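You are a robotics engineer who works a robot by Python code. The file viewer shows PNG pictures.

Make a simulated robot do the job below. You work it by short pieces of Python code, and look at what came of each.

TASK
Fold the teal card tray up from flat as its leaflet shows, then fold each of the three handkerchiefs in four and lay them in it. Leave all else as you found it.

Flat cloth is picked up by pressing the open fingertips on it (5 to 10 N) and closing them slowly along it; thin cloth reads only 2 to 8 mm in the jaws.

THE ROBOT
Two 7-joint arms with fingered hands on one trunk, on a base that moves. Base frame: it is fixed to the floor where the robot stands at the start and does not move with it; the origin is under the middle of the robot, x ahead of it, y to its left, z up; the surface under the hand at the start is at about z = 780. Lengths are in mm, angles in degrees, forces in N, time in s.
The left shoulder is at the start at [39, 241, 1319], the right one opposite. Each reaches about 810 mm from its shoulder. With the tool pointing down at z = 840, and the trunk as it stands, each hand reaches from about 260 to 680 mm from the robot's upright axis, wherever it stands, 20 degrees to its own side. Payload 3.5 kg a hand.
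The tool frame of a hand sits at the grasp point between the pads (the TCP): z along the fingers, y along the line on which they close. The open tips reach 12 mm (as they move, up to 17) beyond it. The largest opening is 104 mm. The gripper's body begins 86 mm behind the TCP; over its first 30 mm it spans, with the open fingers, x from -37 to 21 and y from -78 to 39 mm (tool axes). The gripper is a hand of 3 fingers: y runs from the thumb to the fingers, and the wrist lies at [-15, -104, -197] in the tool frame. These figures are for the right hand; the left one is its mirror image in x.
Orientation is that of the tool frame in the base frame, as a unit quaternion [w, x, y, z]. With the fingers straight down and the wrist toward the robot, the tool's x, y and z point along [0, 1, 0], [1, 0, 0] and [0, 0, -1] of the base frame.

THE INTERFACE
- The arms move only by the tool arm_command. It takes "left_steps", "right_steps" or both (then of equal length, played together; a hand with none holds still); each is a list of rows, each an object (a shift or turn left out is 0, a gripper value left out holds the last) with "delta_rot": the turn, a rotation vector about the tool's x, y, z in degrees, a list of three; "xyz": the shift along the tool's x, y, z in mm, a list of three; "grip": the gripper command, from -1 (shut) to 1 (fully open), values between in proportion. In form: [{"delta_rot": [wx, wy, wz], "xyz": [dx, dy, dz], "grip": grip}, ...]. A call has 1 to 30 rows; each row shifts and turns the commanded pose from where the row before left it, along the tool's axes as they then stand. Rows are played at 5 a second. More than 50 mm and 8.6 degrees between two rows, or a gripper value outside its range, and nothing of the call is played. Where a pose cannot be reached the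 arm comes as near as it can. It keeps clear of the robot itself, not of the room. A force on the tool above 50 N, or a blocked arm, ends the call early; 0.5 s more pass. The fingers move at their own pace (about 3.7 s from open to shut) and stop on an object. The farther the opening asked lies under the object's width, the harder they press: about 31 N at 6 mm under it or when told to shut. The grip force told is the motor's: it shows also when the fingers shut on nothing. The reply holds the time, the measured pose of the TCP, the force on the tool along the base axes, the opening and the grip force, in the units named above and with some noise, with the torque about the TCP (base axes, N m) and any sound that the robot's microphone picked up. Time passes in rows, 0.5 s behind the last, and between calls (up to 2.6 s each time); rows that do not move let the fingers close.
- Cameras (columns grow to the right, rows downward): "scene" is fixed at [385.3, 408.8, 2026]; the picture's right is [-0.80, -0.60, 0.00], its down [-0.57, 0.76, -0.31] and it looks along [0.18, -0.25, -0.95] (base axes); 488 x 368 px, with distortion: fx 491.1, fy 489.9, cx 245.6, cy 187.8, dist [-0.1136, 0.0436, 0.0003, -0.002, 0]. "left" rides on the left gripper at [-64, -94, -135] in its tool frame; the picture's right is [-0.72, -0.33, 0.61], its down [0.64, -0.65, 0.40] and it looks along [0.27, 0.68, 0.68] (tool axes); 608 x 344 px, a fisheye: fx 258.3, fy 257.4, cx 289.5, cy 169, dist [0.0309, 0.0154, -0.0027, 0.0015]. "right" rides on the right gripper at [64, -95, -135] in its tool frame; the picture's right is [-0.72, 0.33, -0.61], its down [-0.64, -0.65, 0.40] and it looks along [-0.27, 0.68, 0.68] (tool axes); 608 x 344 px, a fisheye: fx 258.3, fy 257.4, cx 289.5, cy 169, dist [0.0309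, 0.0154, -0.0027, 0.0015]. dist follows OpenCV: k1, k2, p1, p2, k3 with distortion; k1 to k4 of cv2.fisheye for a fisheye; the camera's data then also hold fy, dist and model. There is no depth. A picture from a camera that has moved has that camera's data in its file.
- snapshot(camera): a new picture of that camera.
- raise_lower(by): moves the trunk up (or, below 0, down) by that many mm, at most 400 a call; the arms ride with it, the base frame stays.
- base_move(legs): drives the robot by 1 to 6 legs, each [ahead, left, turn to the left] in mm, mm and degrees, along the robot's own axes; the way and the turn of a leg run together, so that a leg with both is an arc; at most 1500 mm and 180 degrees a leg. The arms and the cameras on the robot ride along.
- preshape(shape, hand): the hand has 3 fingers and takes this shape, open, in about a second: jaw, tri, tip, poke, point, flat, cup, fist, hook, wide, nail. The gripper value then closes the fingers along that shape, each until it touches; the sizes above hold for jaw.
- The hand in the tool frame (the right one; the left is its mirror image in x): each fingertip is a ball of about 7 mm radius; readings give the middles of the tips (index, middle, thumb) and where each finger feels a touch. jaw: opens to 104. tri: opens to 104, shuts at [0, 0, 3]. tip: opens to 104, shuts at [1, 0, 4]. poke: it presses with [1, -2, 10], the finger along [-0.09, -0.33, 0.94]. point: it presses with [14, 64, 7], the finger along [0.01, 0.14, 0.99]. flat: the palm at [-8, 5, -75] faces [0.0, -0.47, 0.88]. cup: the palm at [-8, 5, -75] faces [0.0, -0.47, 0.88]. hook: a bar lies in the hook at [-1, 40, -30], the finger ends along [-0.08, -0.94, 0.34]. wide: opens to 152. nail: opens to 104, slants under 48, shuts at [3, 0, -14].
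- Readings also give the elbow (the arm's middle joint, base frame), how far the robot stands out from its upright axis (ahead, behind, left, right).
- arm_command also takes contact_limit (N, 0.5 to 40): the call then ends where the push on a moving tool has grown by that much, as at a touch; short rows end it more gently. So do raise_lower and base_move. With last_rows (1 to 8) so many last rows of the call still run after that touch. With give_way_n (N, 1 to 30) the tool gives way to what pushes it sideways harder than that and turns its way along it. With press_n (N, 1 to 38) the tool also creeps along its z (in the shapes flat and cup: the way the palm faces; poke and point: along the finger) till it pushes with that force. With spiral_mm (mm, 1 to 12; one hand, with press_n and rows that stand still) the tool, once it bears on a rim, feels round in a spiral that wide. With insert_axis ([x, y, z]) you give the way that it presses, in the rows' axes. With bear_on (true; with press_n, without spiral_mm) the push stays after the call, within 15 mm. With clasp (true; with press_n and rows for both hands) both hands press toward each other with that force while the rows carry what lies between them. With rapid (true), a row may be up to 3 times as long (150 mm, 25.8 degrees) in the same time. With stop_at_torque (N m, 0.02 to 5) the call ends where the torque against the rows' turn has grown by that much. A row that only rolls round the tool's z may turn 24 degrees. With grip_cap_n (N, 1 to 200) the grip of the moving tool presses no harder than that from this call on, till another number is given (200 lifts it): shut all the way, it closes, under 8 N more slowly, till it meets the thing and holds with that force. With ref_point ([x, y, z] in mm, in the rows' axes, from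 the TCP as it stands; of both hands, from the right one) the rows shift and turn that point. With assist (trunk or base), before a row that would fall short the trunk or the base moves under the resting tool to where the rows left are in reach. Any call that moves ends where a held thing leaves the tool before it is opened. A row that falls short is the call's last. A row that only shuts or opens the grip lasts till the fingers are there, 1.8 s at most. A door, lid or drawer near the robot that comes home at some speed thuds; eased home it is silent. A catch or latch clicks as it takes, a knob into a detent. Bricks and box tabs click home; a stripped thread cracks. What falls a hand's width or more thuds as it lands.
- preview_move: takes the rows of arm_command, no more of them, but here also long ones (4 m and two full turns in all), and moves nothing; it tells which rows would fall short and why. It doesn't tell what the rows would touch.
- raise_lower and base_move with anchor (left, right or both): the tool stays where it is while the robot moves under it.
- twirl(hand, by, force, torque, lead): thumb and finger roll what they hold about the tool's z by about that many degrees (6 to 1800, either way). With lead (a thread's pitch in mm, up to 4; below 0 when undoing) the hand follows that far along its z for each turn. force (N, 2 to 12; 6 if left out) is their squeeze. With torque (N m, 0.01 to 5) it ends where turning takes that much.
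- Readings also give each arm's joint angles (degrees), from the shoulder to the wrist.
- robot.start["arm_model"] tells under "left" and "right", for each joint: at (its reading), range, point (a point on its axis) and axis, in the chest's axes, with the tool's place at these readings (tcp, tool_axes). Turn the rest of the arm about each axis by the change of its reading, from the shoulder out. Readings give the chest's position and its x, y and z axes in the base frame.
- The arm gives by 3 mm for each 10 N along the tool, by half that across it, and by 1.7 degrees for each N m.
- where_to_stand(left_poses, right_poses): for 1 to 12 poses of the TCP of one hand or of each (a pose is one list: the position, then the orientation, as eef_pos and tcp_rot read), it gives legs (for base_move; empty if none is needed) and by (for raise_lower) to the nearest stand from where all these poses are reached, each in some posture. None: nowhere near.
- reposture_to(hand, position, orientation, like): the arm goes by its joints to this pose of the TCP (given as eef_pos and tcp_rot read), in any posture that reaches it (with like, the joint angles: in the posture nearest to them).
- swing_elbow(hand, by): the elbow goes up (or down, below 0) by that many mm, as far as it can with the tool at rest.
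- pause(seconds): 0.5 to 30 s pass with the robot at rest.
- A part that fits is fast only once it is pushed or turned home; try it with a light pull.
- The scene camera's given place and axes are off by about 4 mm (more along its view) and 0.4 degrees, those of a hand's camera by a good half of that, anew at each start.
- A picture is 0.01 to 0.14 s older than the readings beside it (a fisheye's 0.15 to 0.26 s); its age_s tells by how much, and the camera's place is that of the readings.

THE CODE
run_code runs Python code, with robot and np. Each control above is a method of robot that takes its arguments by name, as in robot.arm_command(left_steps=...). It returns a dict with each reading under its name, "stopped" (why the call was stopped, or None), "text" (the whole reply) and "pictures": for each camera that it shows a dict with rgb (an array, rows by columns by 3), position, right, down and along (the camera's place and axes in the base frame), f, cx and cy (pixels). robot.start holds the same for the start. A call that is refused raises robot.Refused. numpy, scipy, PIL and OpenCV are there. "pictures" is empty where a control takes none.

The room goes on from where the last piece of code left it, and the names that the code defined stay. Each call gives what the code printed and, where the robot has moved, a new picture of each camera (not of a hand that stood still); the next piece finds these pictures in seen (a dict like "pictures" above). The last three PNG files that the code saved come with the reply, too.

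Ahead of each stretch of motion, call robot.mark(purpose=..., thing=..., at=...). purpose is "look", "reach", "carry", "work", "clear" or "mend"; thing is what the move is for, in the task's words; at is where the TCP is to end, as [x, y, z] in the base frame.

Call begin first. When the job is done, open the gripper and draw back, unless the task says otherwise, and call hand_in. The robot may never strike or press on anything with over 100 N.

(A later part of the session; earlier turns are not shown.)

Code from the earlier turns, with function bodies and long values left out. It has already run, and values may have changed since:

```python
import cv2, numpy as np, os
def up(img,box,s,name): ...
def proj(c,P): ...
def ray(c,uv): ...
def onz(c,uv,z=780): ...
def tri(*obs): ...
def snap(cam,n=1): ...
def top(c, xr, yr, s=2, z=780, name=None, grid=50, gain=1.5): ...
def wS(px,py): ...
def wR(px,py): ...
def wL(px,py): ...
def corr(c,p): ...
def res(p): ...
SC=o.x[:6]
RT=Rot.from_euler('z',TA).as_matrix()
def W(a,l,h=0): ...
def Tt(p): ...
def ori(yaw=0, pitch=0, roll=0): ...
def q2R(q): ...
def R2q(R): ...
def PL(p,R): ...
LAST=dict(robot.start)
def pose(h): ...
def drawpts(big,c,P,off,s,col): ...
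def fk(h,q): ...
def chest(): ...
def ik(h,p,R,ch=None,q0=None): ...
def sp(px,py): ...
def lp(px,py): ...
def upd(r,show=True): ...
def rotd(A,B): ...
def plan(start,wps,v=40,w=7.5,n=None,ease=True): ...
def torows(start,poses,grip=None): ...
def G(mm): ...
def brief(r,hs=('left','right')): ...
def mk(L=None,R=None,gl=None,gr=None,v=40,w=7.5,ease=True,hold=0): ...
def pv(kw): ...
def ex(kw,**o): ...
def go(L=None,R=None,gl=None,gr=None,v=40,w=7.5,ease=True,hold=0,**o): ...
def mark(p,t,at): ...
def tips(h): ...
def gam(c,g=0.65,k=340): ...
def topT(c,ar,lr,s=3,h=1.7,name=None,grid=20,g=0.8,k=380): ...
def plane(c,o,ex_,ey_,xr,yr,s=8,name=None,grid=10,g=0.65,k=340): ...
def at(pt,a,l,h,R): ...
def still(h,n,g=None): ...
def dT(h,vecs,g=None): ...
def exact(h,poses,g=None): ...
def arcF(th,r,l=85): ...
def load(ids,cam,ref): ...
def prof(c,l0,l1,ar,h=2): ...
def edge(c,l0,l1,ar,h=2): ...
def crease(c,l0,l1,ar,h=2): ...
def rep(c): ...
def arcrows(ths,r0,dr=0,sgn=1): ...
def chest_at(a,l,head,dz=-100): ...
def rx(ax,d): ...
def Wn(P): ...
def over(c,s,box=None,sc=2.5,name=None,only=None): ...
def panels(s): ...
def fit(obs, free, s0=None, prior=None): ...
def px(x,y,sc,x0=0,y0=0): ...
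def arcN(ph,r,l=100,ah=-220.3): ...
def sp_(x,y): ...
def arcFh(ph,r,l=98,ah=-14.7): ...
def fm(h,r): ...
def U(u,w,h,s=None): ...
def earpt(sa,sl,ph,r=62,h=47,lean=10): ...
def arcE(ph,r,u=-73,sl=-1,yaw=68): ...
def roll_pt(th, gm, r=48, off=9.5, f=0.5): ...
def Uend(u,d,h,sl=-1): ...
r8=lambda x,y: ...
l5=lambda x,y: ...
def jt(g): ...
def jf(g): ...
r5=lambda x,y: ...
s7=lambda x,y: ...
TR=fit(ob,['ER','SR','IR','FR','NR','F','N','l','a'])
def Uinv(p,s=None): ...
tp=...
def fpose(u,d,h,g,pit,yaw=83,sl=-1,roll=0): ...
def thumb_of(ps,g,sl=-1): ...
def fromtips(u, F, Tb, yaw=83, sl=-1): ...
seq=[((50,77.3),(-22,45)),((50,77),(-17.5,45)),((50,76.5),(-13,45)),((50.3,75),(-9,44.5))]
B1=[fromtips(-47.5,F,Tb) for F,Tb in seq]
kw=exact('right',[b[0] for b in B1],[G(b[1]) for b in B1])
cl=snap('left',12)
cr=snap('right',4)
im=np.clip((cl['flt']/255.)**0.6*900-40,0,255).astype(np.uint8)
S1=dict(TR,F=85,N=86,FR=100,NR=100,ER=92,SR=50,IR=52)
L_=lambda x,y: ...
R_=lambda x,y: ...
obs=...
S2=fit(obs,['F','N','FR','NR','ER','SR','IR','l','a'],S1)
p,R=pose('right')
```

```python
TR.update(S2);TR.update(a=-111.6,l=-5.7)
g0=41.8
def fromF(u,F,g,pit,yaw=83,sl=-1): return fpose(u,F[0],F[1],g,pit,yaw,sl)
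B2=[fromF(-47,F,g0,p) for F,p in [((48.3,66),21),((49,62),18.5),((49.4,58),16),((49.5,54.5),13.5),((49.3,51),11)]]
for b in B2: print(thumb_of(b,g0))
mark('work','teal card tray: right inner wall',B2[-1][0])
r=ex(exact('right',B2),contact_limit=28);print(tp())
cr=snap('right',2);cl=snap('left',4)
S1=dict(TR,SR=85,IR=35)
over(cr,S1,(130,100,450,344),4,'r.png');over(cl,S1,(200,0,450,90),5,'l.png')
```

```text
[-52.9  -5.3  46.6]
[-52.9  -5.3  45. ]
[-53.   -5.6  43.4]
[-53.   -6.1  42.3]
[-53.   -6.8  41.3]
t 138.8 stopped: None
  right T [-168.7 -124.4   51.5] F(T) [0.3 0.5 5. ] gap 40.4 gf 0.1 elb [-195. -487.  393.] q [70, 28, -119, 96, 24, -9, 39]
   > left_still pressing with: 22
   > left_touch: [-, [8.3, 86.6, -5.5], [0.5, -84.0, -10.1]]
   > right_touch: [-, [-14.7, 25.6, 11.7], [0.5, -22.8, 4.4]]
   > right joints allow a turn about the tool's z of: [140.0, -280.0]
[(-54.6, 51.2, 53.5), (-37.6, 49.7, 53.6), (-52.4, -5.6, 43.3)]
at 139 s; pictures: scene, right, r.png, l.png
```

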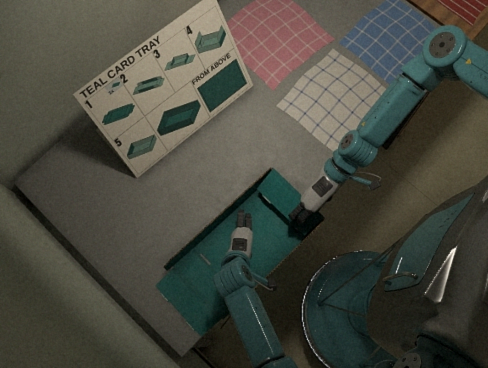

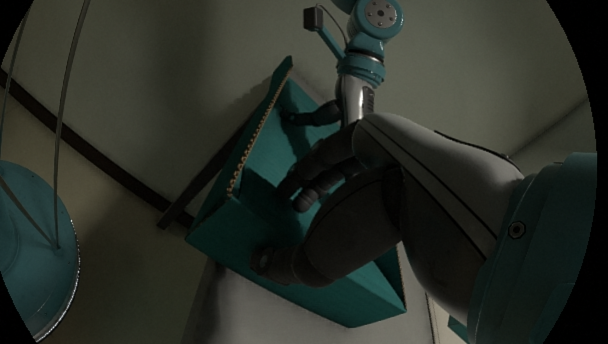

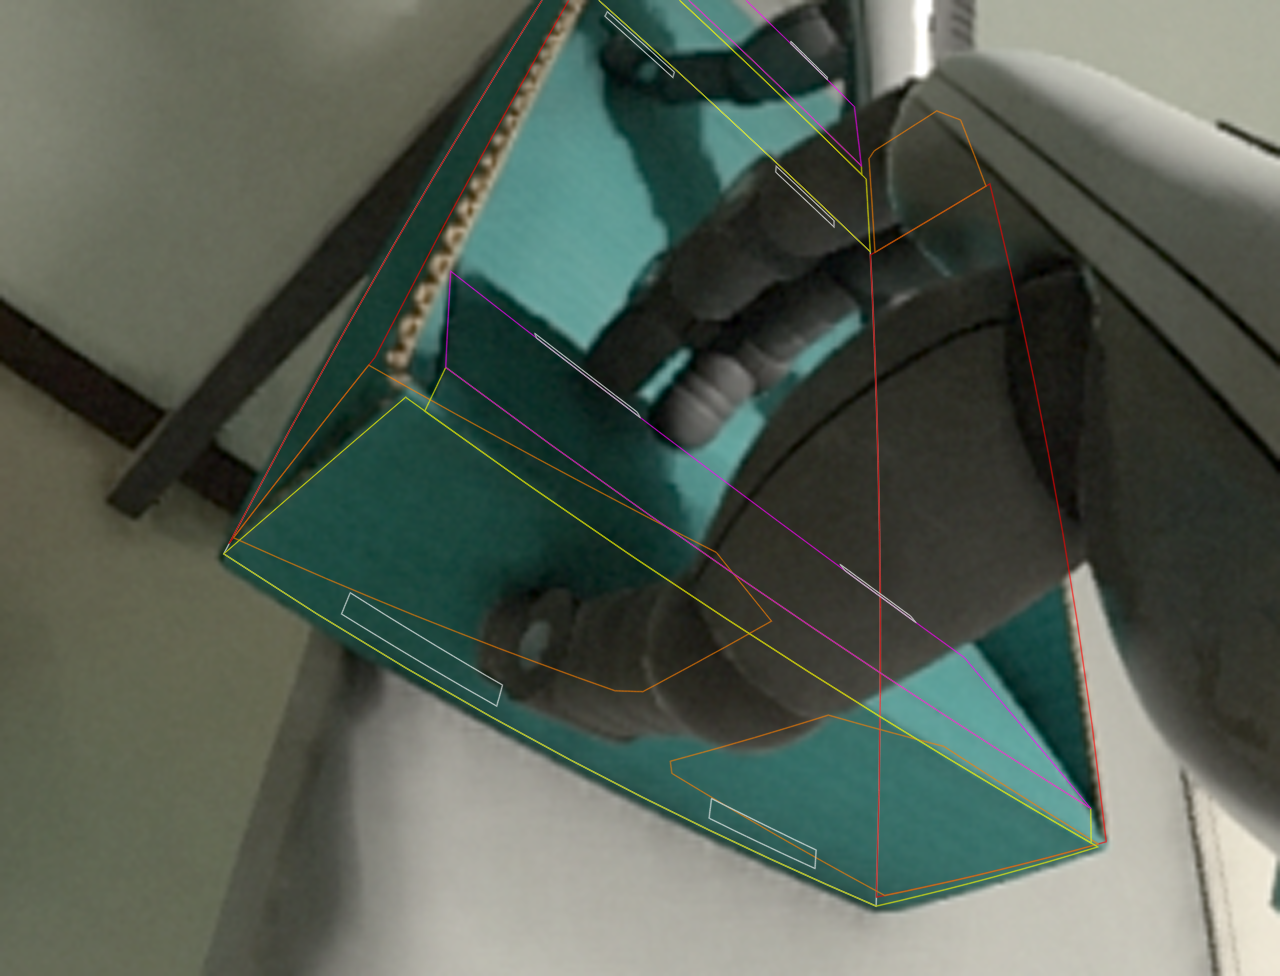

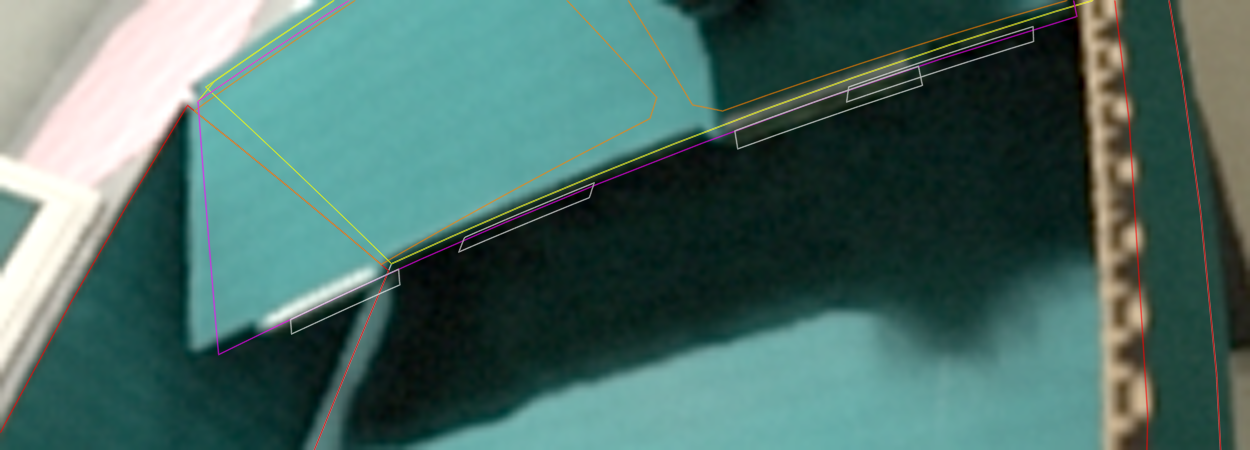

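```python
def rollF(gm,r,hd=9.5,hh=65,off=8.5):
    t=np.radians(gm-90);return (hd+r*np.cos(t)+off*np.sin(t),hh-r*np.sin(t)+off*np.cos(t))
seq=[(rollF(gm,np.interp(gm,[120,180],[41,39])),(-6,np.interp(gm,[120,150,180],[41,33,28]))) for gm in (126,133,140,146,152,157,162,167,172,177,181)]
B3=[fromtips(-46.5,F,Tb) for F,Tb in seq]
for (F,Tb),b in zip(seq,B3): print(np.round(F,1),np.round(Tb,1),round(b[1],1),round(b[2],1))
ps=[b[0] for b in B3]+[B3[-1][0]]*2;gg=[41]+[b[1] for b in B3]+[B3[-1][1]]
mark('work','teal card tray: right inner wall',ps[-1][0])
r=ex(exact('right',ps,[G(g) for g in gg]),contact_limit=28);print(tp())
cr=snap('right',2);cl=snap('left',4)
S1=dict(TR,SR=88,IR=88,F=89,N=89,FR=90,NR=90)
over(cr,S1,(130,100,450,344),4,'r.png');over(cl,S1,(200,0,450,90),5,'l.png')
```

```text
[47.5 47.9] [-6.  39.4] 38.8 10.3
[45.  43.6] [-6.  37.5] 35.9 8.1
[41.9 39.6] [-6.  35.7] 32.7 6.1
[39.  36.5] [-6.  34.1] 29.7 4.6
[35.8 33.7] [-6.  32.7] 26.4 3.1
[32.9 31.7] [-6.  31.8] 23.5 1.6
[29.8 30. ] [-6. 31.] 20.4 0.3
[26.7 28.5] [-6.  30.2] 17.3 -0.8
[23.4 27.3] [-6.  29.3] 14.1 -1.6
[20.  26.4] [-6.  28.5] 10.7 -2.0
[17.3 25.9] [-6. 28.] 8.0 -2.3
t 146.3 stopped: None
  right T [-168.9 -138.6   30.1] F(T) [-0.   3.7  3.3] gap 33.2 gf 5.3 elb [-167. -431.  432.] q [80, 17, -132, 93, 38, -14, 42]
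   > left_mean force: [-1.55, 0.38, 22.29]
   > left_still pressing with: 22
   > left_touch: [-, [7.2, 86.5, -6.8], [0.2, -84.1, -9.9]]
   > right_mean force: [0.54, 3.62, 3.58]
   > right_touch: [[5.5, 18.1, 6.3], [-11.1, 18.7, 4.9], -]
   > right joints allow a turn about the tool's z of: [180.0, -10.0]
[(-54.5, 31.2, 24.8), (-37.1, 31.5, 25.8), (-53.1, -11.0, 28.7)]
at 147 s; pictures: scene, right, r.png, l.png
```

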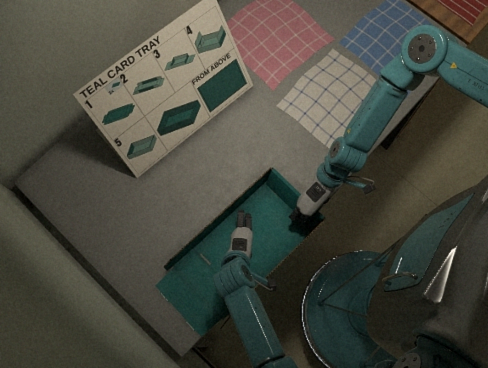

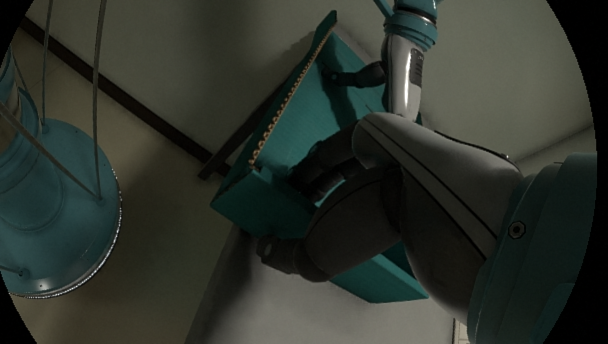

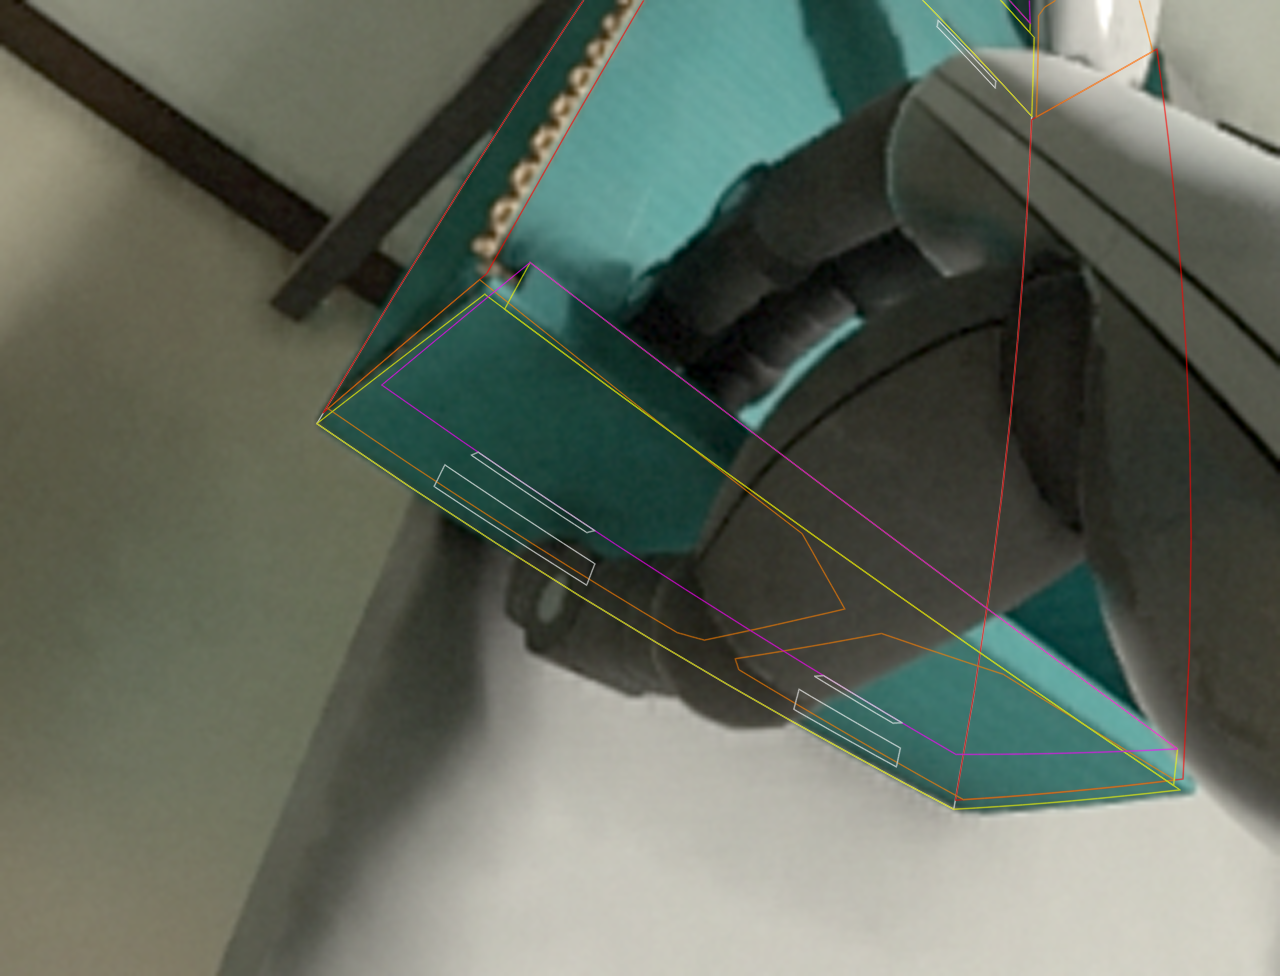

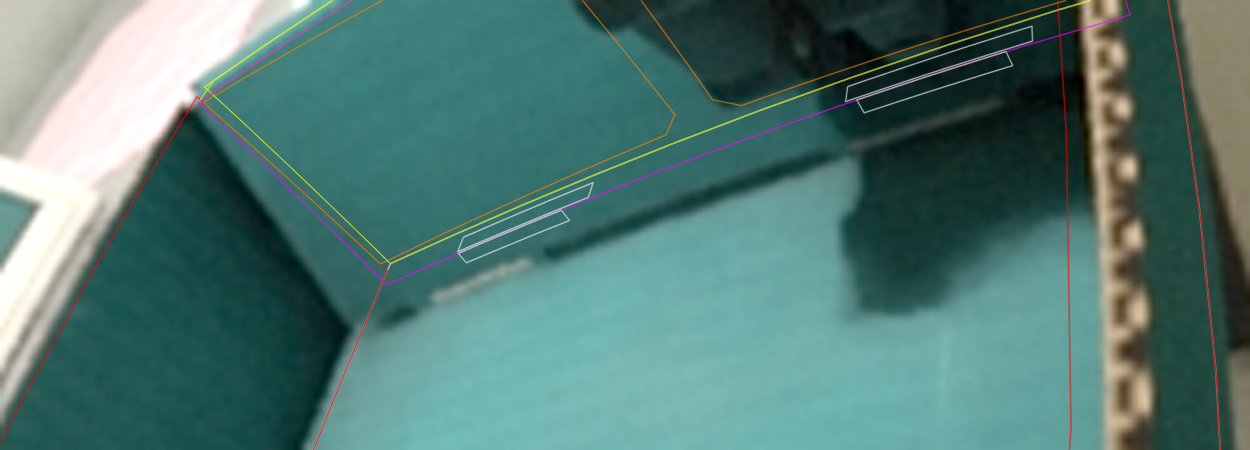

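```python
r=robot.snapshot(camera='right');print(r['text'])
print(LAST['right_fingertips'])
L_=lambda x,y:px(x,y,5,200,0)
S3=fit([(cl,L_(352,328),'IR',1),(cl,L_(560,248),'IR',1,2),(cl,L_(830,148),'IR',1,2),(cl,L_(270,215),'IR',0,1)],['IR'],dict(TR,SR=88))
print(Uinv(panels(S3)['IR'][1]))
```

```text
taken
[[6.0, 23.0, 4.4], [-11.3, 24.4, 3.2], [1.8, -19.1, 2.2]]
{'IR': np.float64(69.8)} rms 0.62
[  85.5        -112.25541497    8.51923153]
at 149 s; pictures: none, as the robot has not moved
```

```python
mark('work','teal card tray: right inner wall',pose('right')[0])
kw=dT('right',[[0,-1,0],[0,-1,0],[0,0,0],[0,0,0],[0,0,0],[0,0,0]],-1)
r=ex(kw,grip_cap_n=15);print(tp(),LAST['right_fingertips'])
cl=snap('left',4)
over(cl,S1,(200,0,450,90),5,'l.png')
```

```text
t 150.2 stopped: None
  right T [-169.1 -139.4   30.2] F(T) [0.4 5.5 4.1] gap 33.2 gf 5.5 elb [-167. -433.  431.] q [80, 17, -132, 94, 37, -14, 42]
   > left_mean force: [-1.86, 0.13, 22.44]
   > left_still pressing with: 22
   > left_touch: [-, [8.5, 87.2, -6.7], [-0.1, -84.0, -9.6]]
   > right_mean force: [0.94, 5.42, 4.02]
   > right_touch: [[5.2, 18.3, 6.3], [-11.0, 19.1, 4.1], -]
   > right joints allow a turn about the tool's z of: [190.0, -10.0]
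[(-54.6, 30.4, 24.9), (-37.0, 30.9, 26.4), (-53.3, -11.8, 28.8)] [[6.0, 23.0, 4.4], [-11.5, 24.7, 2.7], [1.8, -19.1, 2.2]]
at 151 s; pictures: scene, l.png
```

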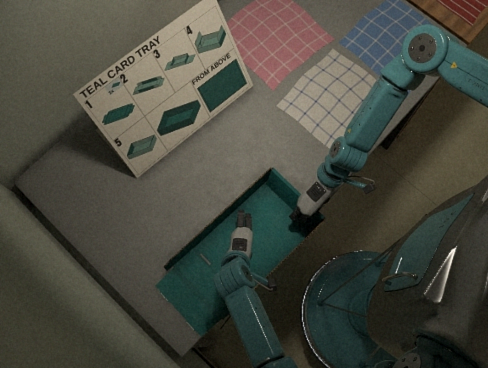

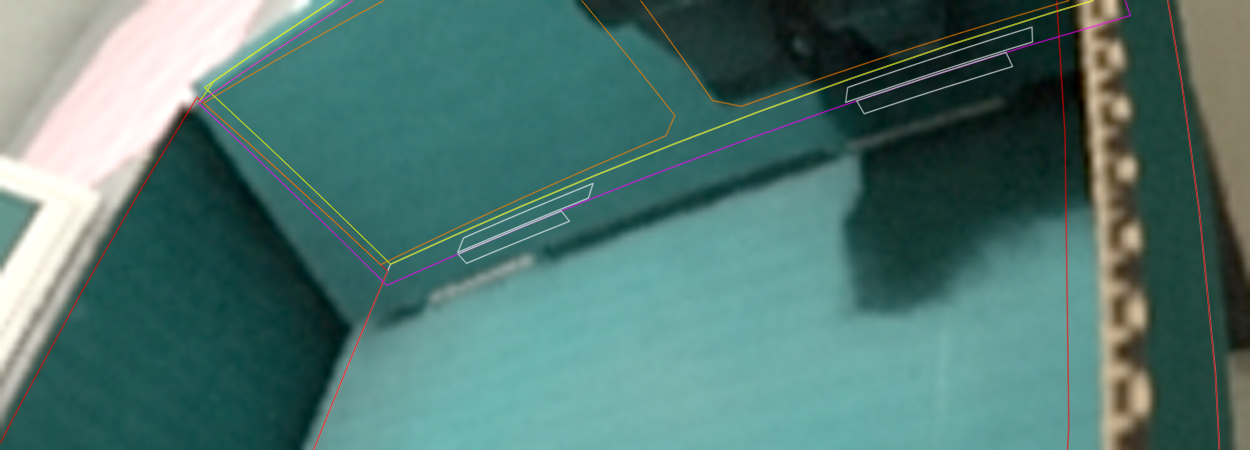

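```python
kw=dT('right',[[0,-1,0],[0,-1,0],[0,0,0],[0,0,0],[0,0,0],[0,0,0]])
for i,row in enumerate(kw['right_steps']): row['grip']=G(37.5) if i<2 else -1
r=ex(kw,grip_cap_n=20);print(tp(),LAST['right_fingertips'])
cl=snap('left',4)
over(cl,S1,(200,0,450,90),5,'l.png')
```

```text
t 156.9 stopped: None
  right T [-169.1 -145.    28.3] F(T) [-1.   1.3  0.2] gap 23.3 gf 19.8 elb [-168. -436.  431.] q [80, 18, -133, 94, 37, -14, 41]
   > left_mean force: [-0.99, 0.01, 22.01]
   > left_still pressing with: 22
   > left_touch: [-, [8.3, 87.5, -6.7], [0.3, -84.3, -10.9]]
   > right_mean force: [-0.77, 1.47, 0.5]
   > right_touch: [[5.2, 23.5, 5.7], [-11.3, 24.3, 5.9], [0.1, 0.2, 1.1]]
   > right joints allow a turn about the tool's z of: [190.0, -10.0]
[(-54.0, 29.3, 22.8), (-36.8, 29.3, 22.9), (-50.0, -3.8, 27.3)] [[5.9, 27.6, 4.4], [-11.2, 28.8, 4.1], [-0.3, -5.3, 1.2]]
at 157 s; pictures: scene, right, l.png
```

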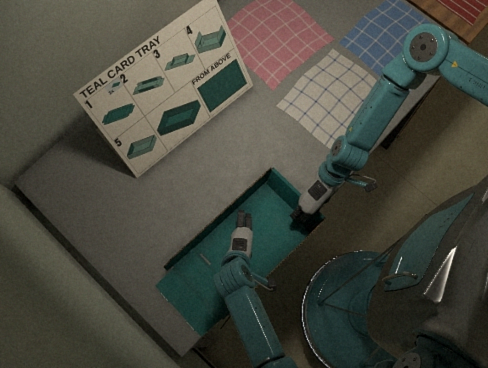

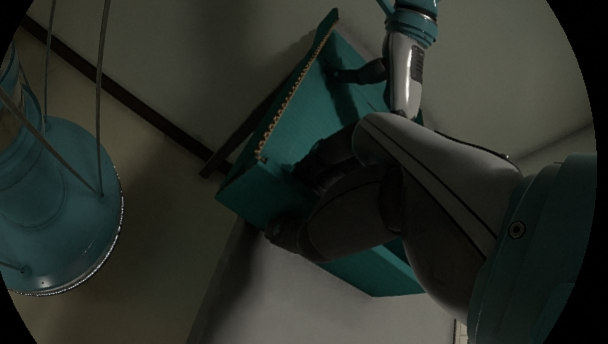

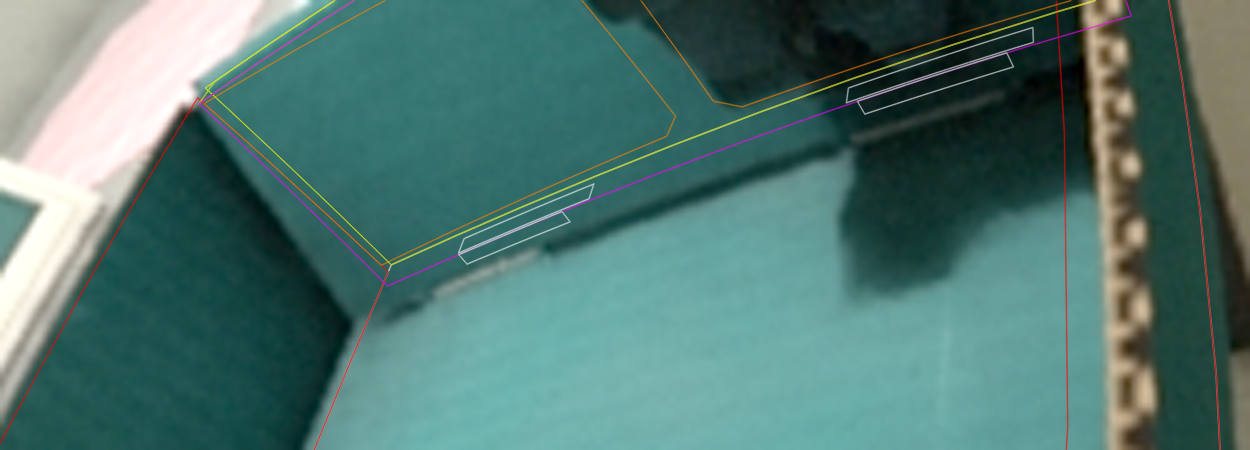

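```python
mark('work','teal card tray: right inner wall',pose('right')[0])
rows=[dict(delta_rot=[-4,0,0]) for i in range(4)]+[dict(xyz=[0,0,0]) for i in range(4)]
r=ex({'right_steps':rows},ref_point=[0,0.2,1.1],contact_limit=25);print(tp(),LAST['right_fingertips'])
cl=snap('left',4);cr=snap('right',2)
over(cl,S1,(200,0,450,90),5,'l.png');over(cr,S1,(130,100,450,344),4,'r.png')
```

```text
t 158.7 stopped: None
  right T [-169.4 -146.8   27. ] F(T) [-1.5 -3.   0.2] gap 20.6 gf 19.9 elb [-211. -503.  376.] q [65, 31, -117, 92, 22, -4, 36]
   > left_mean force: [-2.09, 0.93, 22.6]
   > left_still pressing with: 22
   > left_touch: [-, [7.8, 86.6, -6.6], [0.0, -84.3, -10.9]]
   > right_mean force: [-1.69, -2.29, 0.03]
   > right_touch: [[4.9, 19.4, 3.3], [-10.8, 20.4, 4.1], [0.7, 1.1, 3.7]]
   > right joints allow a turn about the tool's z of: [130.0, -270.0]
[(-54.4, 24.4, 28.5), (-37.0, 25.5, 29.3), (-49.6, -3.0, 23.2)] [[6.1, 23.9, 4.0], [-11.2, 26.4, 3.7], [-0.6, -3.6, 3.1]]
at 159 s; pictures: scene, right, l.png, r.png
```

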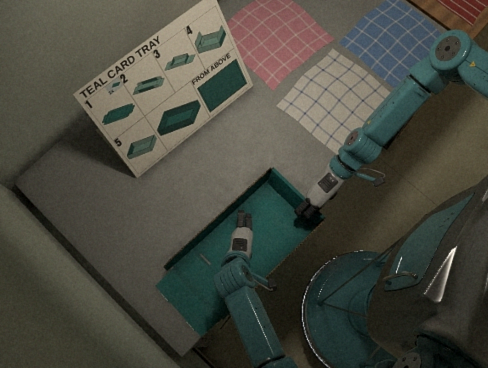

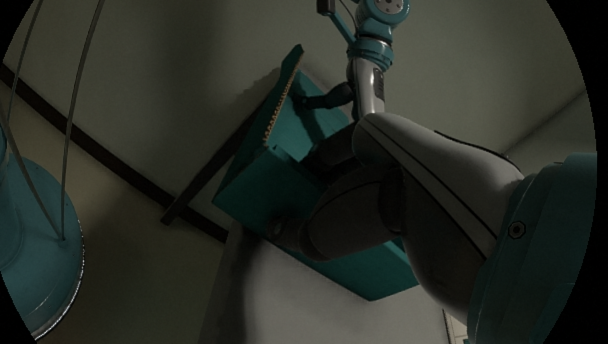

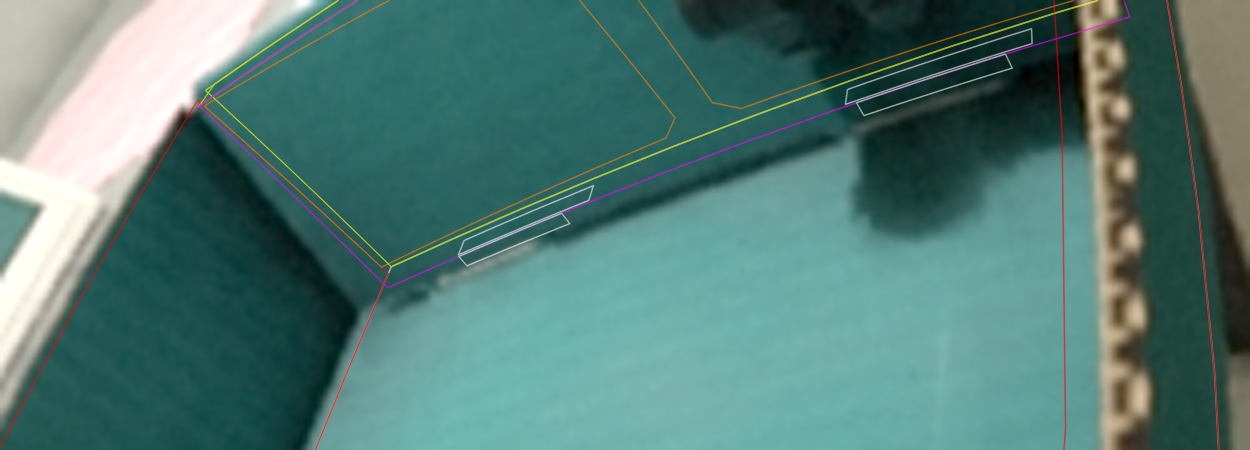

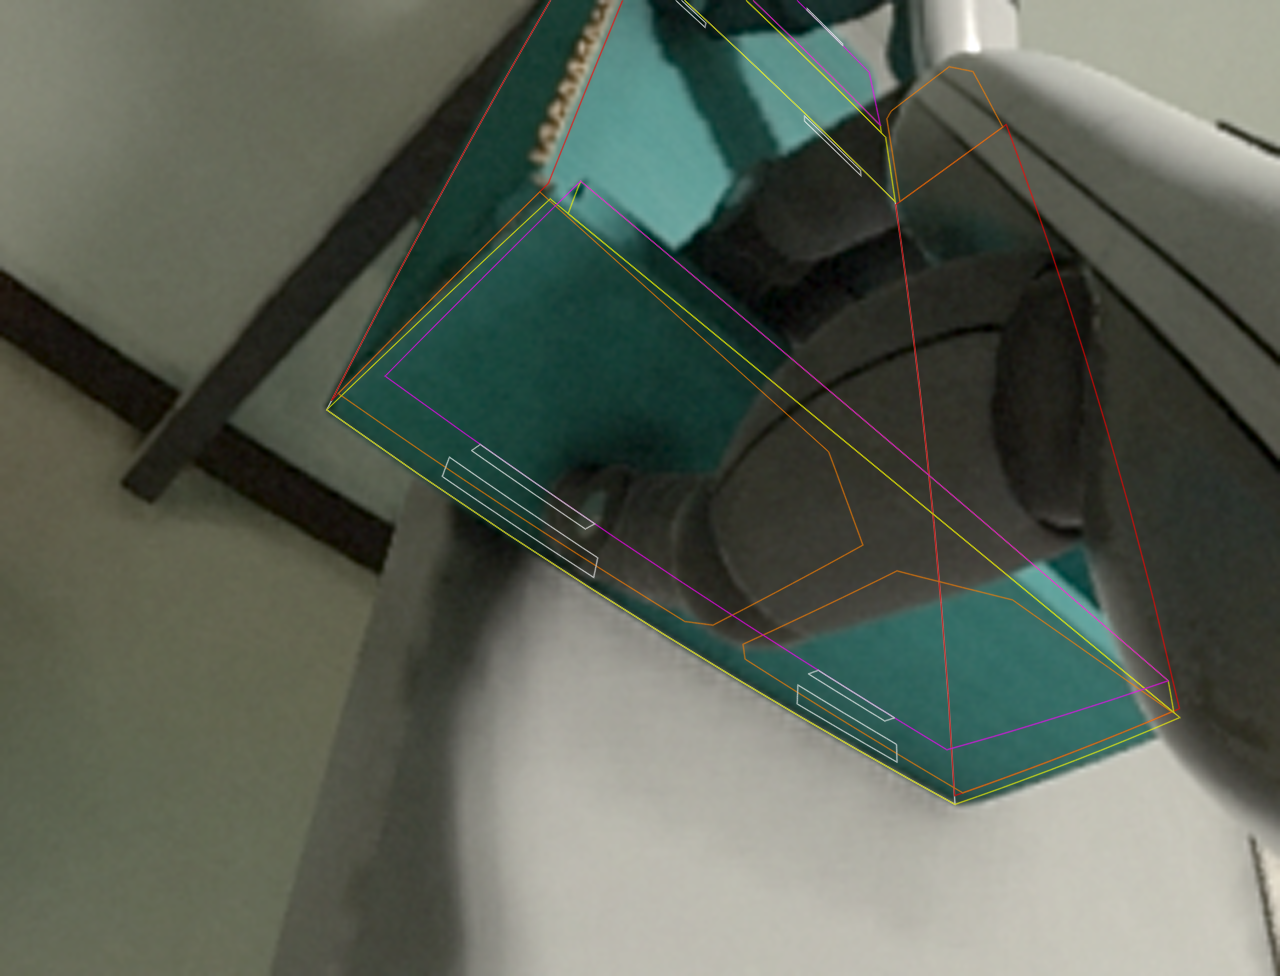

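```python
S3=fit([(cl,L_(360,316),'IR',1),(cl,L_(565,232),'IR',1,2),(cl,L_(835,132),'IR',1,2),(cl,L_(280,215),'IR',0,1),(cl,L_(205,108),'IR',0,1)],['IR','SR'],dict(TR,SR=85))
print(Uinv(panels(S3)['IR'][1]),Uinv(panels(S3)['IR'][0]))
cl=snap('left',12);cr=snap('right',8)
up(gam(cl,0.6,480),(230,0,420,75),7,'l.png');up(gam(cr,0.6,480),(240,125,330,185),12,'r.png')
print(Tt(cl['position']),Tt(cr['position']))
```

```text
{'IR': np.float64(82.6), 'SR': np.float64(80.6)} rms 0.39
[  85.5        -117.88870813    7.61656955] [  88.5        -135.78805851   65.93134689]
[-221.37984882   74.64691914  127.        ] [-247.51246958 -261.18175166  138.6       ]
at 159 s; pictures: l.png, r.png
```

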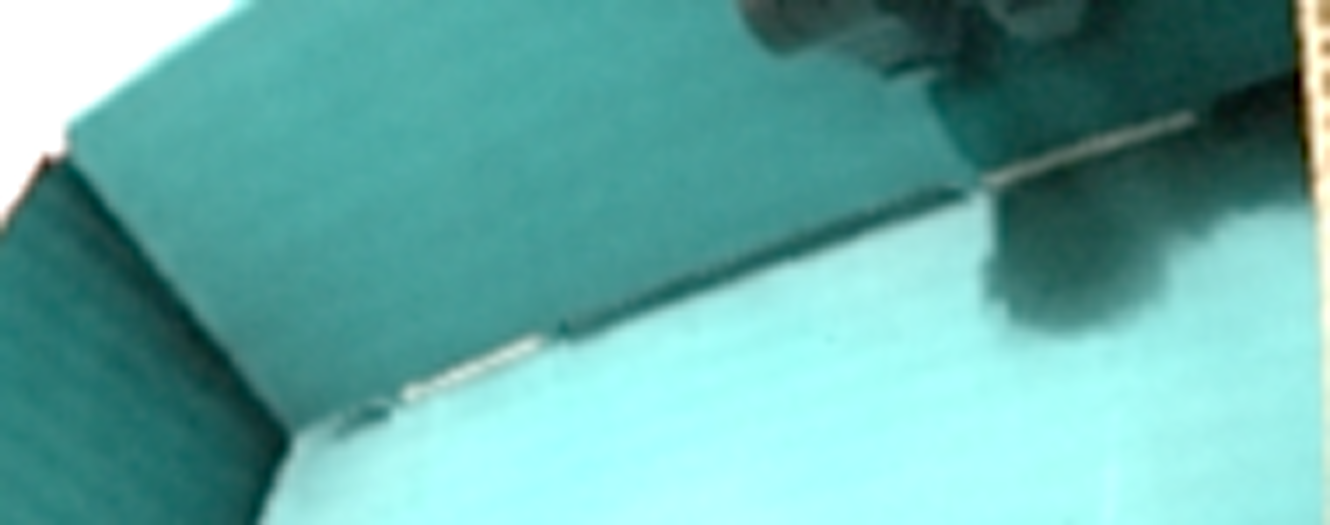

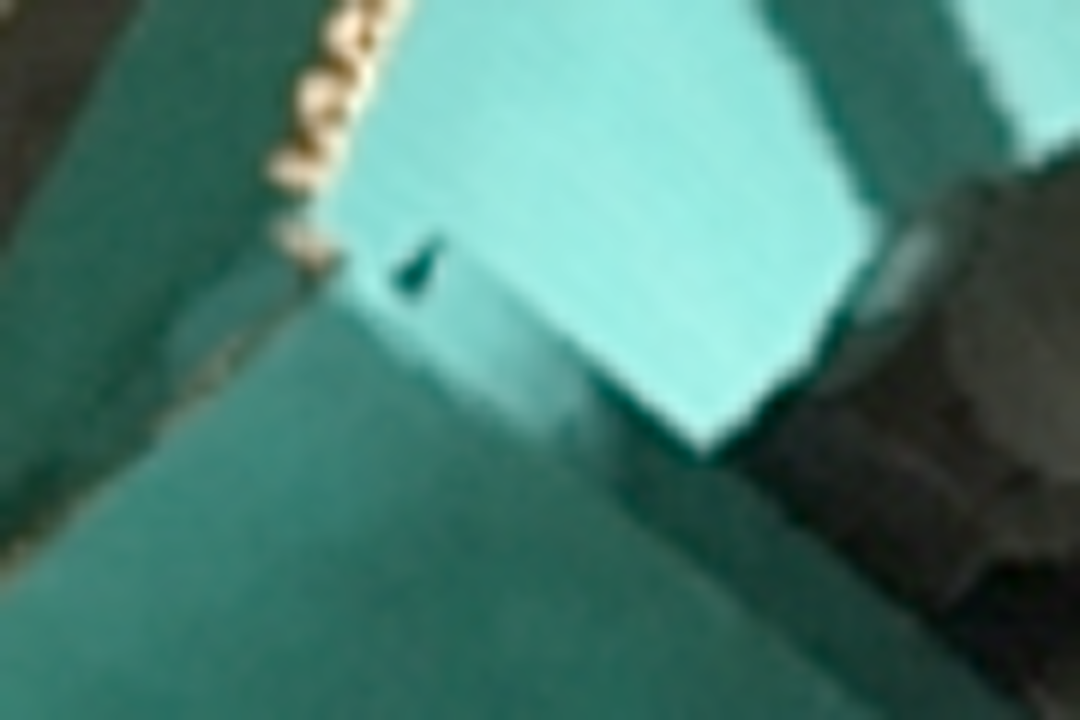

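```python
rows=[dict(delta_rot=[-2,0,0],xyz=[0,-0.6,0],grip=-1) for i in range(3)]+[dict(xyz=[0,0,0]) for i in range(6)]
r=ex({'right_steps':rows},ref_point=[0,1,3.5],grip_cap_n=30);print(tp(),LAST['right_fingertips'])
cl=snap('left',6);cr=snap('right',2)
over(cl,S1,(200,0,450,90),5,'l.png');over(cr,S1,(130,70,450,344),4,'r.png')
```

```text
t 160.6 stopped: None
  right T [-169.1 -150.7   24.5] F(T) [-1.6 -3.6  0. ] gap 14.8 gf 30.0 elb [-231. -519.  358.] q [58, 34, -111, 90, 19, 3, 33]
   > left_mean force: [-1.09, 1.4, 22.14]
   > left_still pressing with: 22
   > left_touch: [-, [7.6, 87.0, -5.9], [0.0, -84.6, -11.1]]
   > right_mean force: [-2.26, -3.11, 0.19]
   > right_touch: [[5.6, 15.3, 2.4], [-11.2, 17.2, 0.8], [1.1, 6.0, 1.7]]
   > right joints allow a turn about the tool's z of: [110.0, -260.0]
[(-54.0, 15.5, 27.8), (-38.1, 15.2, 29.5), (-50.7, -3.8, 25.3)] [[5.9, 19.2, 3.1], [-10.0, 20.6, 1.8], [1.1, 0.4, -0.7]]
at 161 s; pictures: scene, right, l.png, r.png
```

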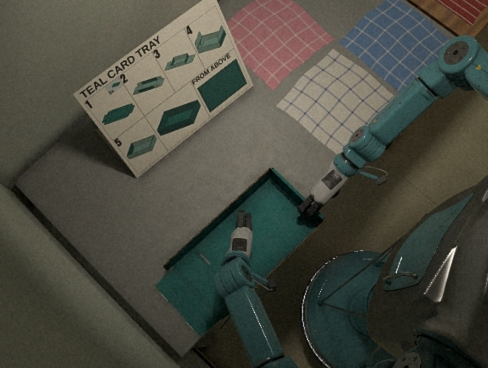

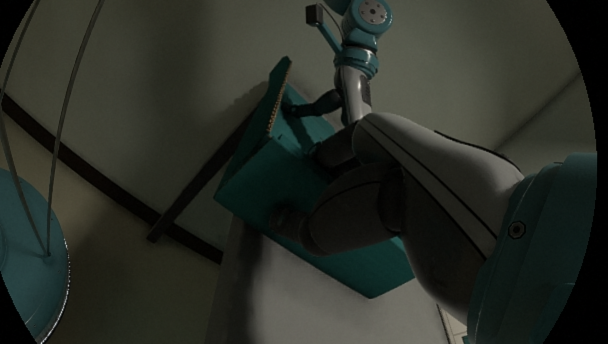

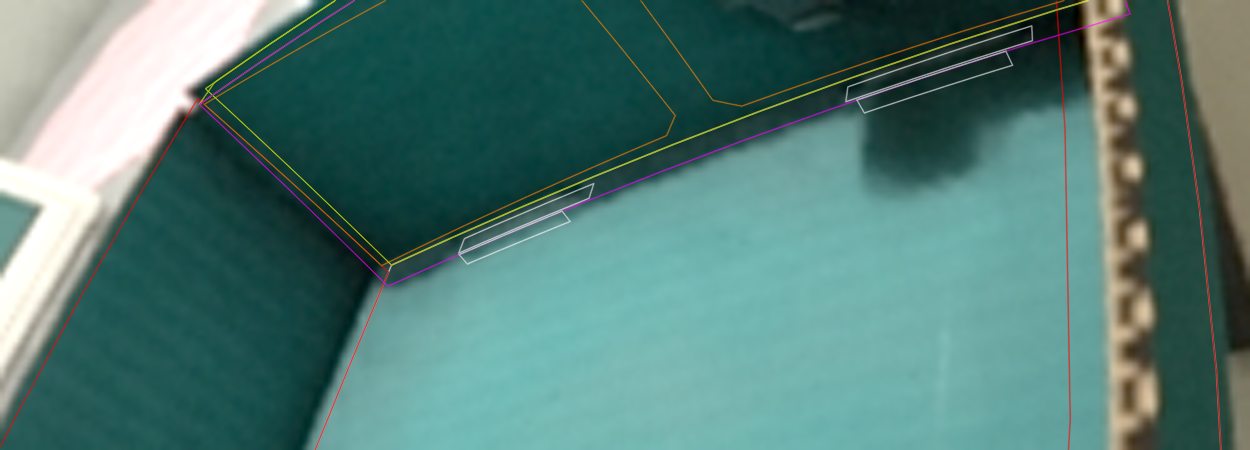

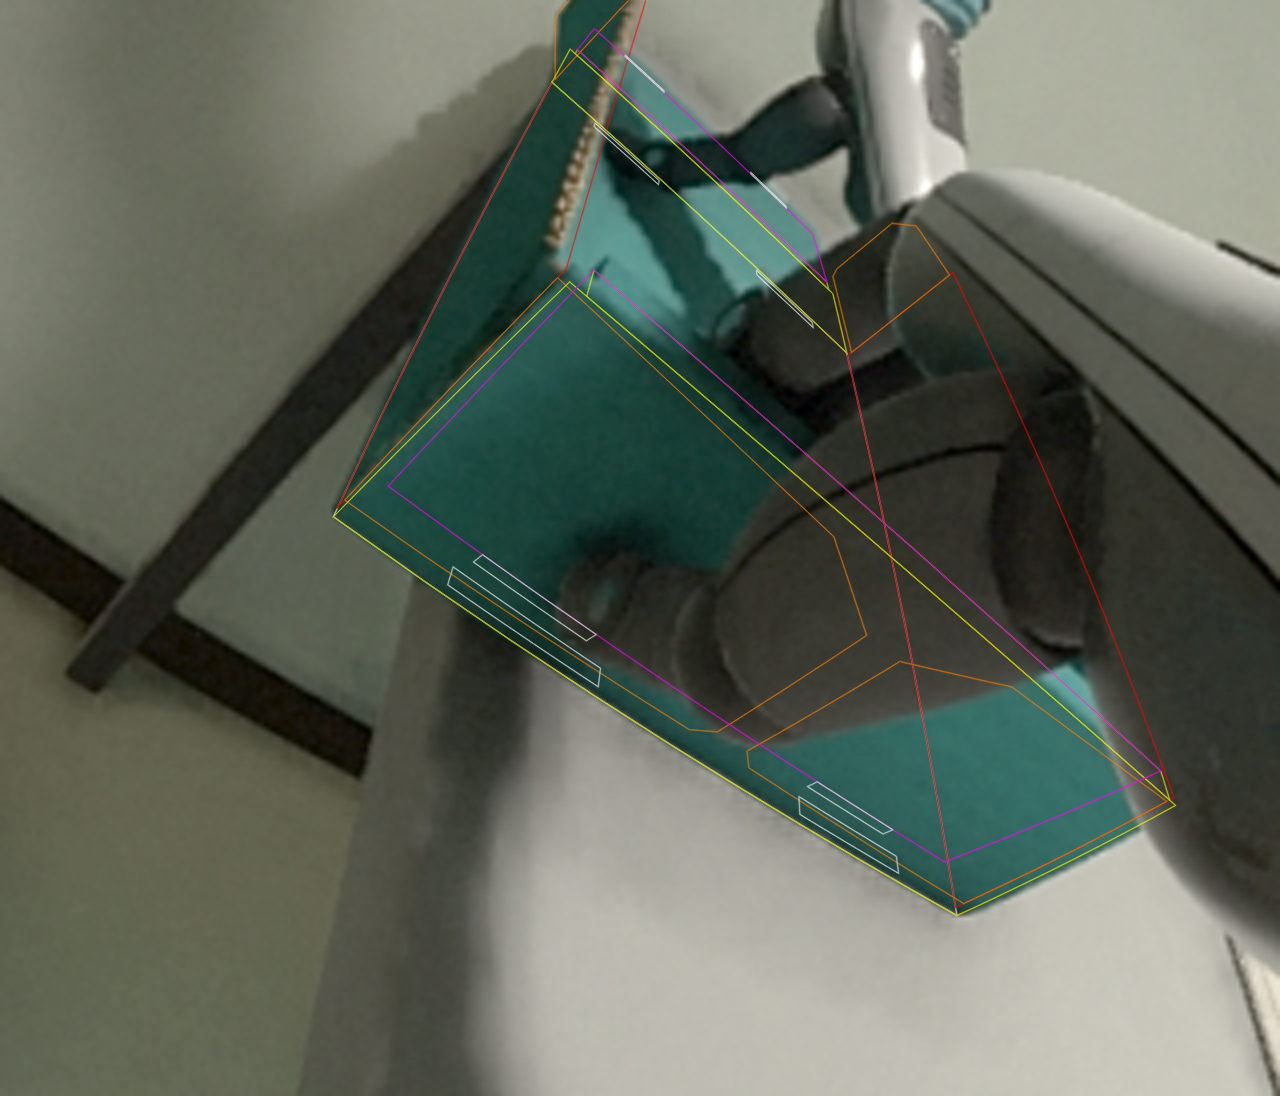

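```python
cl=snap('left',16)
up(np.clip((cl['flt']/255.)**0.6*700-30,0,255).astype(np.uint8),(230,0,420,75),7,'l.png')
print(r['text'])
```

```text
time_s: 160.6
left_eef_pos: [531.3, 224.5, 774.4]
left_tcp_rot: [0.01, 0.957, 0.29, 0.009]
left_ft_force: [-1.0, 1.9, 22.2]
left_mean force: [-1.09, 1.4, 22.14]
left_still pressing with: 22
left_torque: [-0.23, -0.28, 0.06]
left_finger_gap: 151.9
left_grip_force: 0.0
left_shape: wide
left_fingertips: [[-5.8, 81.7, -13.6], [11.4, 82.8, -12.7], [0.1, -84.4, -16.6]]
left_touch: [-, [7.6, 87.0, -5.9], [0.0, -84.6, -11.1]]
left_joint angles: [21.7, 29.5, -40.7, 80.8, 57.2, -45.2, -38.3]
left_elbow: [241.0, 441.0, 1048.0]
right_eef_pos: [447.1, 38.7, 804.8]
right_tcp_rot: [0.019, 0.118, 0.979, 0.163]
right_ft_force: [-2.0, -3.4, 0.0]
right_mean force: [-2.26, -3.11, 0.19]
right_torque: [-0.26, 0.08, 0.0]
right_finger_gap: 14.8
right_grip_force: 30.0
right_shape: jaw
right_fingertips: [[5.9, 19.2, 3.1], [-10.0, 20.6, 1.8], [1.1, 0.4, -0.7]]
right_touch: [[5.6, 15.3, 2.4], [-11.2, 17.2, 0.8], [1.1, 6.0, 1.7]]
right_joint angles: [58.3, 34.4, -111.3, 90.1, 19.2, 3.2, 32.9]
right_elbow: [345.0, -321.0, 1138.0]
right joints allow a turn about the tool's z of: [110.0, -260.0]
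trunk travel left (down, up): [-395.0, 359.0]
robot x, y, heading: [93.7, 70.7, -0.1]
stands out: [510.0, 240.0, 450.0, 460.0]
chest position: [114.6, 67.1, 1300.7]
chest axes: [[0.998, 0.0001, -0.0629], [-0.0001, 1.0, 0.0007], [0.0629, -0.0007, 0.998]]
at 161 s; pictures: l.png
```

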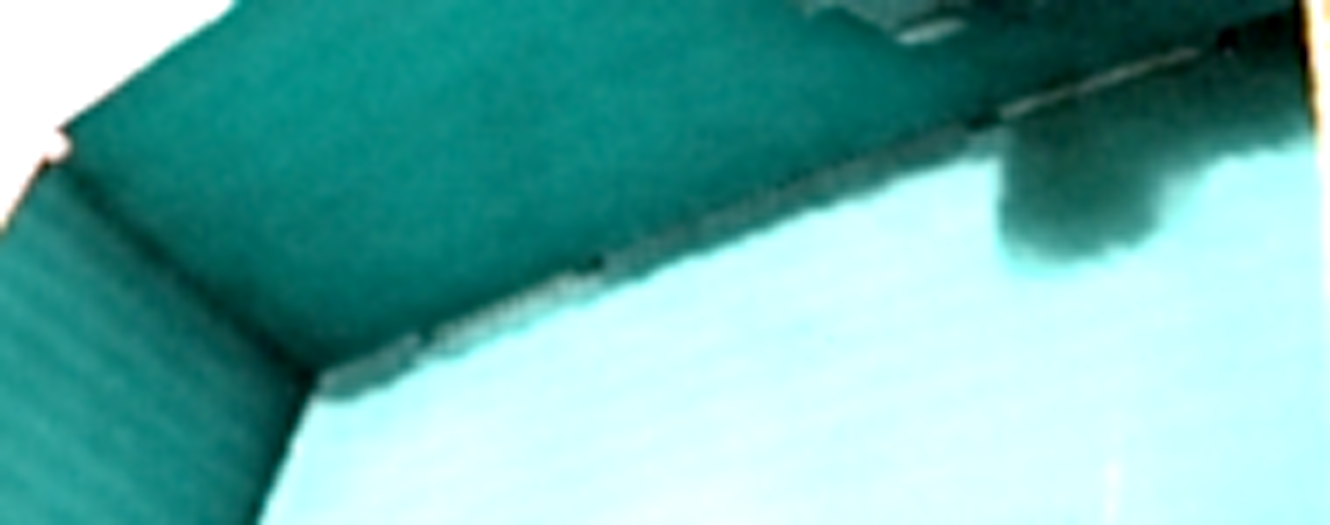

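```python
p,R=pose('right');ref=np.array([0,10,2.]);c0=Tt(p+R@ref)
ps=[at(ref,c0[0],c0[1]-1.5*k/5,c0[2]-2.5*k/5,ori(83,19-19*k/5)) for k in range(1,6)]
print(np.degrees(np.arcsin((RT.T@R)[2,1])))
mark('work','teal card tray: right inner wall, tabs into slots',ps[-1][0])
r=ex(exact('right',ps+[ps[-1]]*2),contact_limit=25);print(tp(),LAST['right_fingertips'])
cl=snap('left',10)
up(np.clip((cl['flt']/255.)**0.6*700-30,0,255).astype(np.uint8),(230,0,420,75),7,'l.png')
```

```text
18.896905824615267
t 162.3 stopped: None
  right T [-169.5 -148.9   28.2] F(T) [-1.7 -2.6  1.5] gap 12.4 gf 29.9 elb [-175. -455.  420.] q [77, 22, -130, 94, 33, -13, 41]
   > left_mean force: [-1.29, 1.26, 21.84]
   > left_still pressing with: 22
   > left_touch: [-, [7.5, 87.6, -6.5], [0.0, -83.8, -10.9]]
   > right_mean force: [-1.66, -2.1, 0.91]
   > right_touch: [[5.3, 14.2, 2.1], [-11.6, 14.7, 1.6], [0.0, 5.7, 3.1]]
   > right joints allow a turn about the tool's z of: [150.0, -170.0]
[(-53.8, 15.8, 25.6), (-38.0, 16.1, 26.5), (-49.7, -2.8, 25.9)] [[4.8, 17.8, 2.8], [-10.9, 19.1, 1.9], [-0.4, -0.5, 2.3]]
at 162 s; pictures: scene, right, l.png
```

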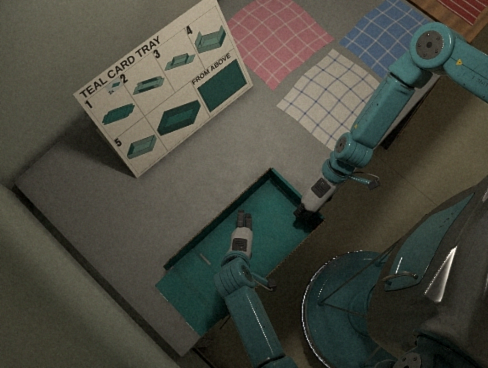

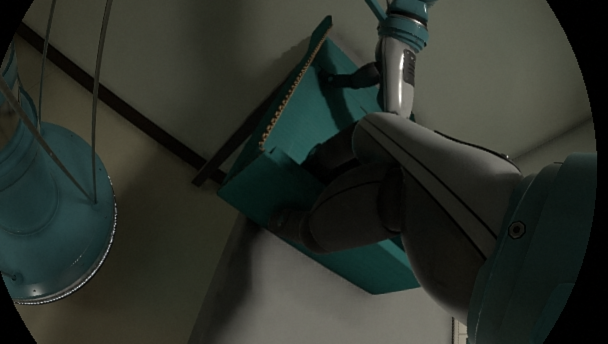

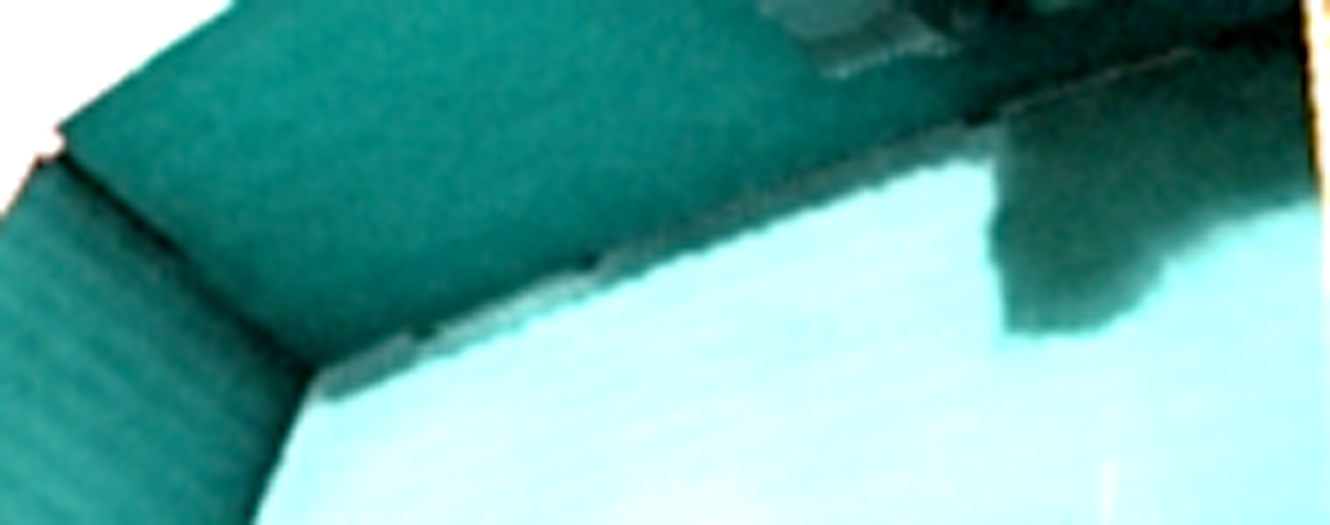

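```python
r=ex(still('right',8),press_n=30);print(tp(),LAST['right_fingertips'])
cl=snap('left',10)
up(np.clip((cl['flt']/255.)**0.6*700-30,0,255).astype(np.uint8),(230,0,420,75),7,'l.png')
```

```text
t 164.1 stopped: None
  right T [-169.3 -148.4   25.7] F(T) [ -4.8 -12.7  30.7] gap 12.7 gf 29.6 elb [-177. -456.  416.] q [76, 22, -129, 93, 32, -12, 40]
   > left_mean force: [0.41, 1.66, 21.05]
   > left_still pressing with: 22
   > left_touch: [-, [8.4, 86.4, -5.4], [0.2, -83.9, -9.3]]
   > right_mean force: [-4.66, -10.2, 24.45]
   > right_touch: [[4.5, 12.9, 1.8], [-11.2, 13.8, 2.3], [0.0, 4.2, 1.5]]
   > right joints allow a turn about the tool's z of: [150.0, -20.0]
   > heard: click, click
[(-53.5, 15.5, 24.0), (-39.3, 16.2, 23.8), (-49.5, -2.2, 23.4)] [[4.6, 17.0, 2.1], [-9.5, 18.5, 2.3], [-0.4, -0.5, 2.3]]
at 164 s; pictures: scene, l.png
```

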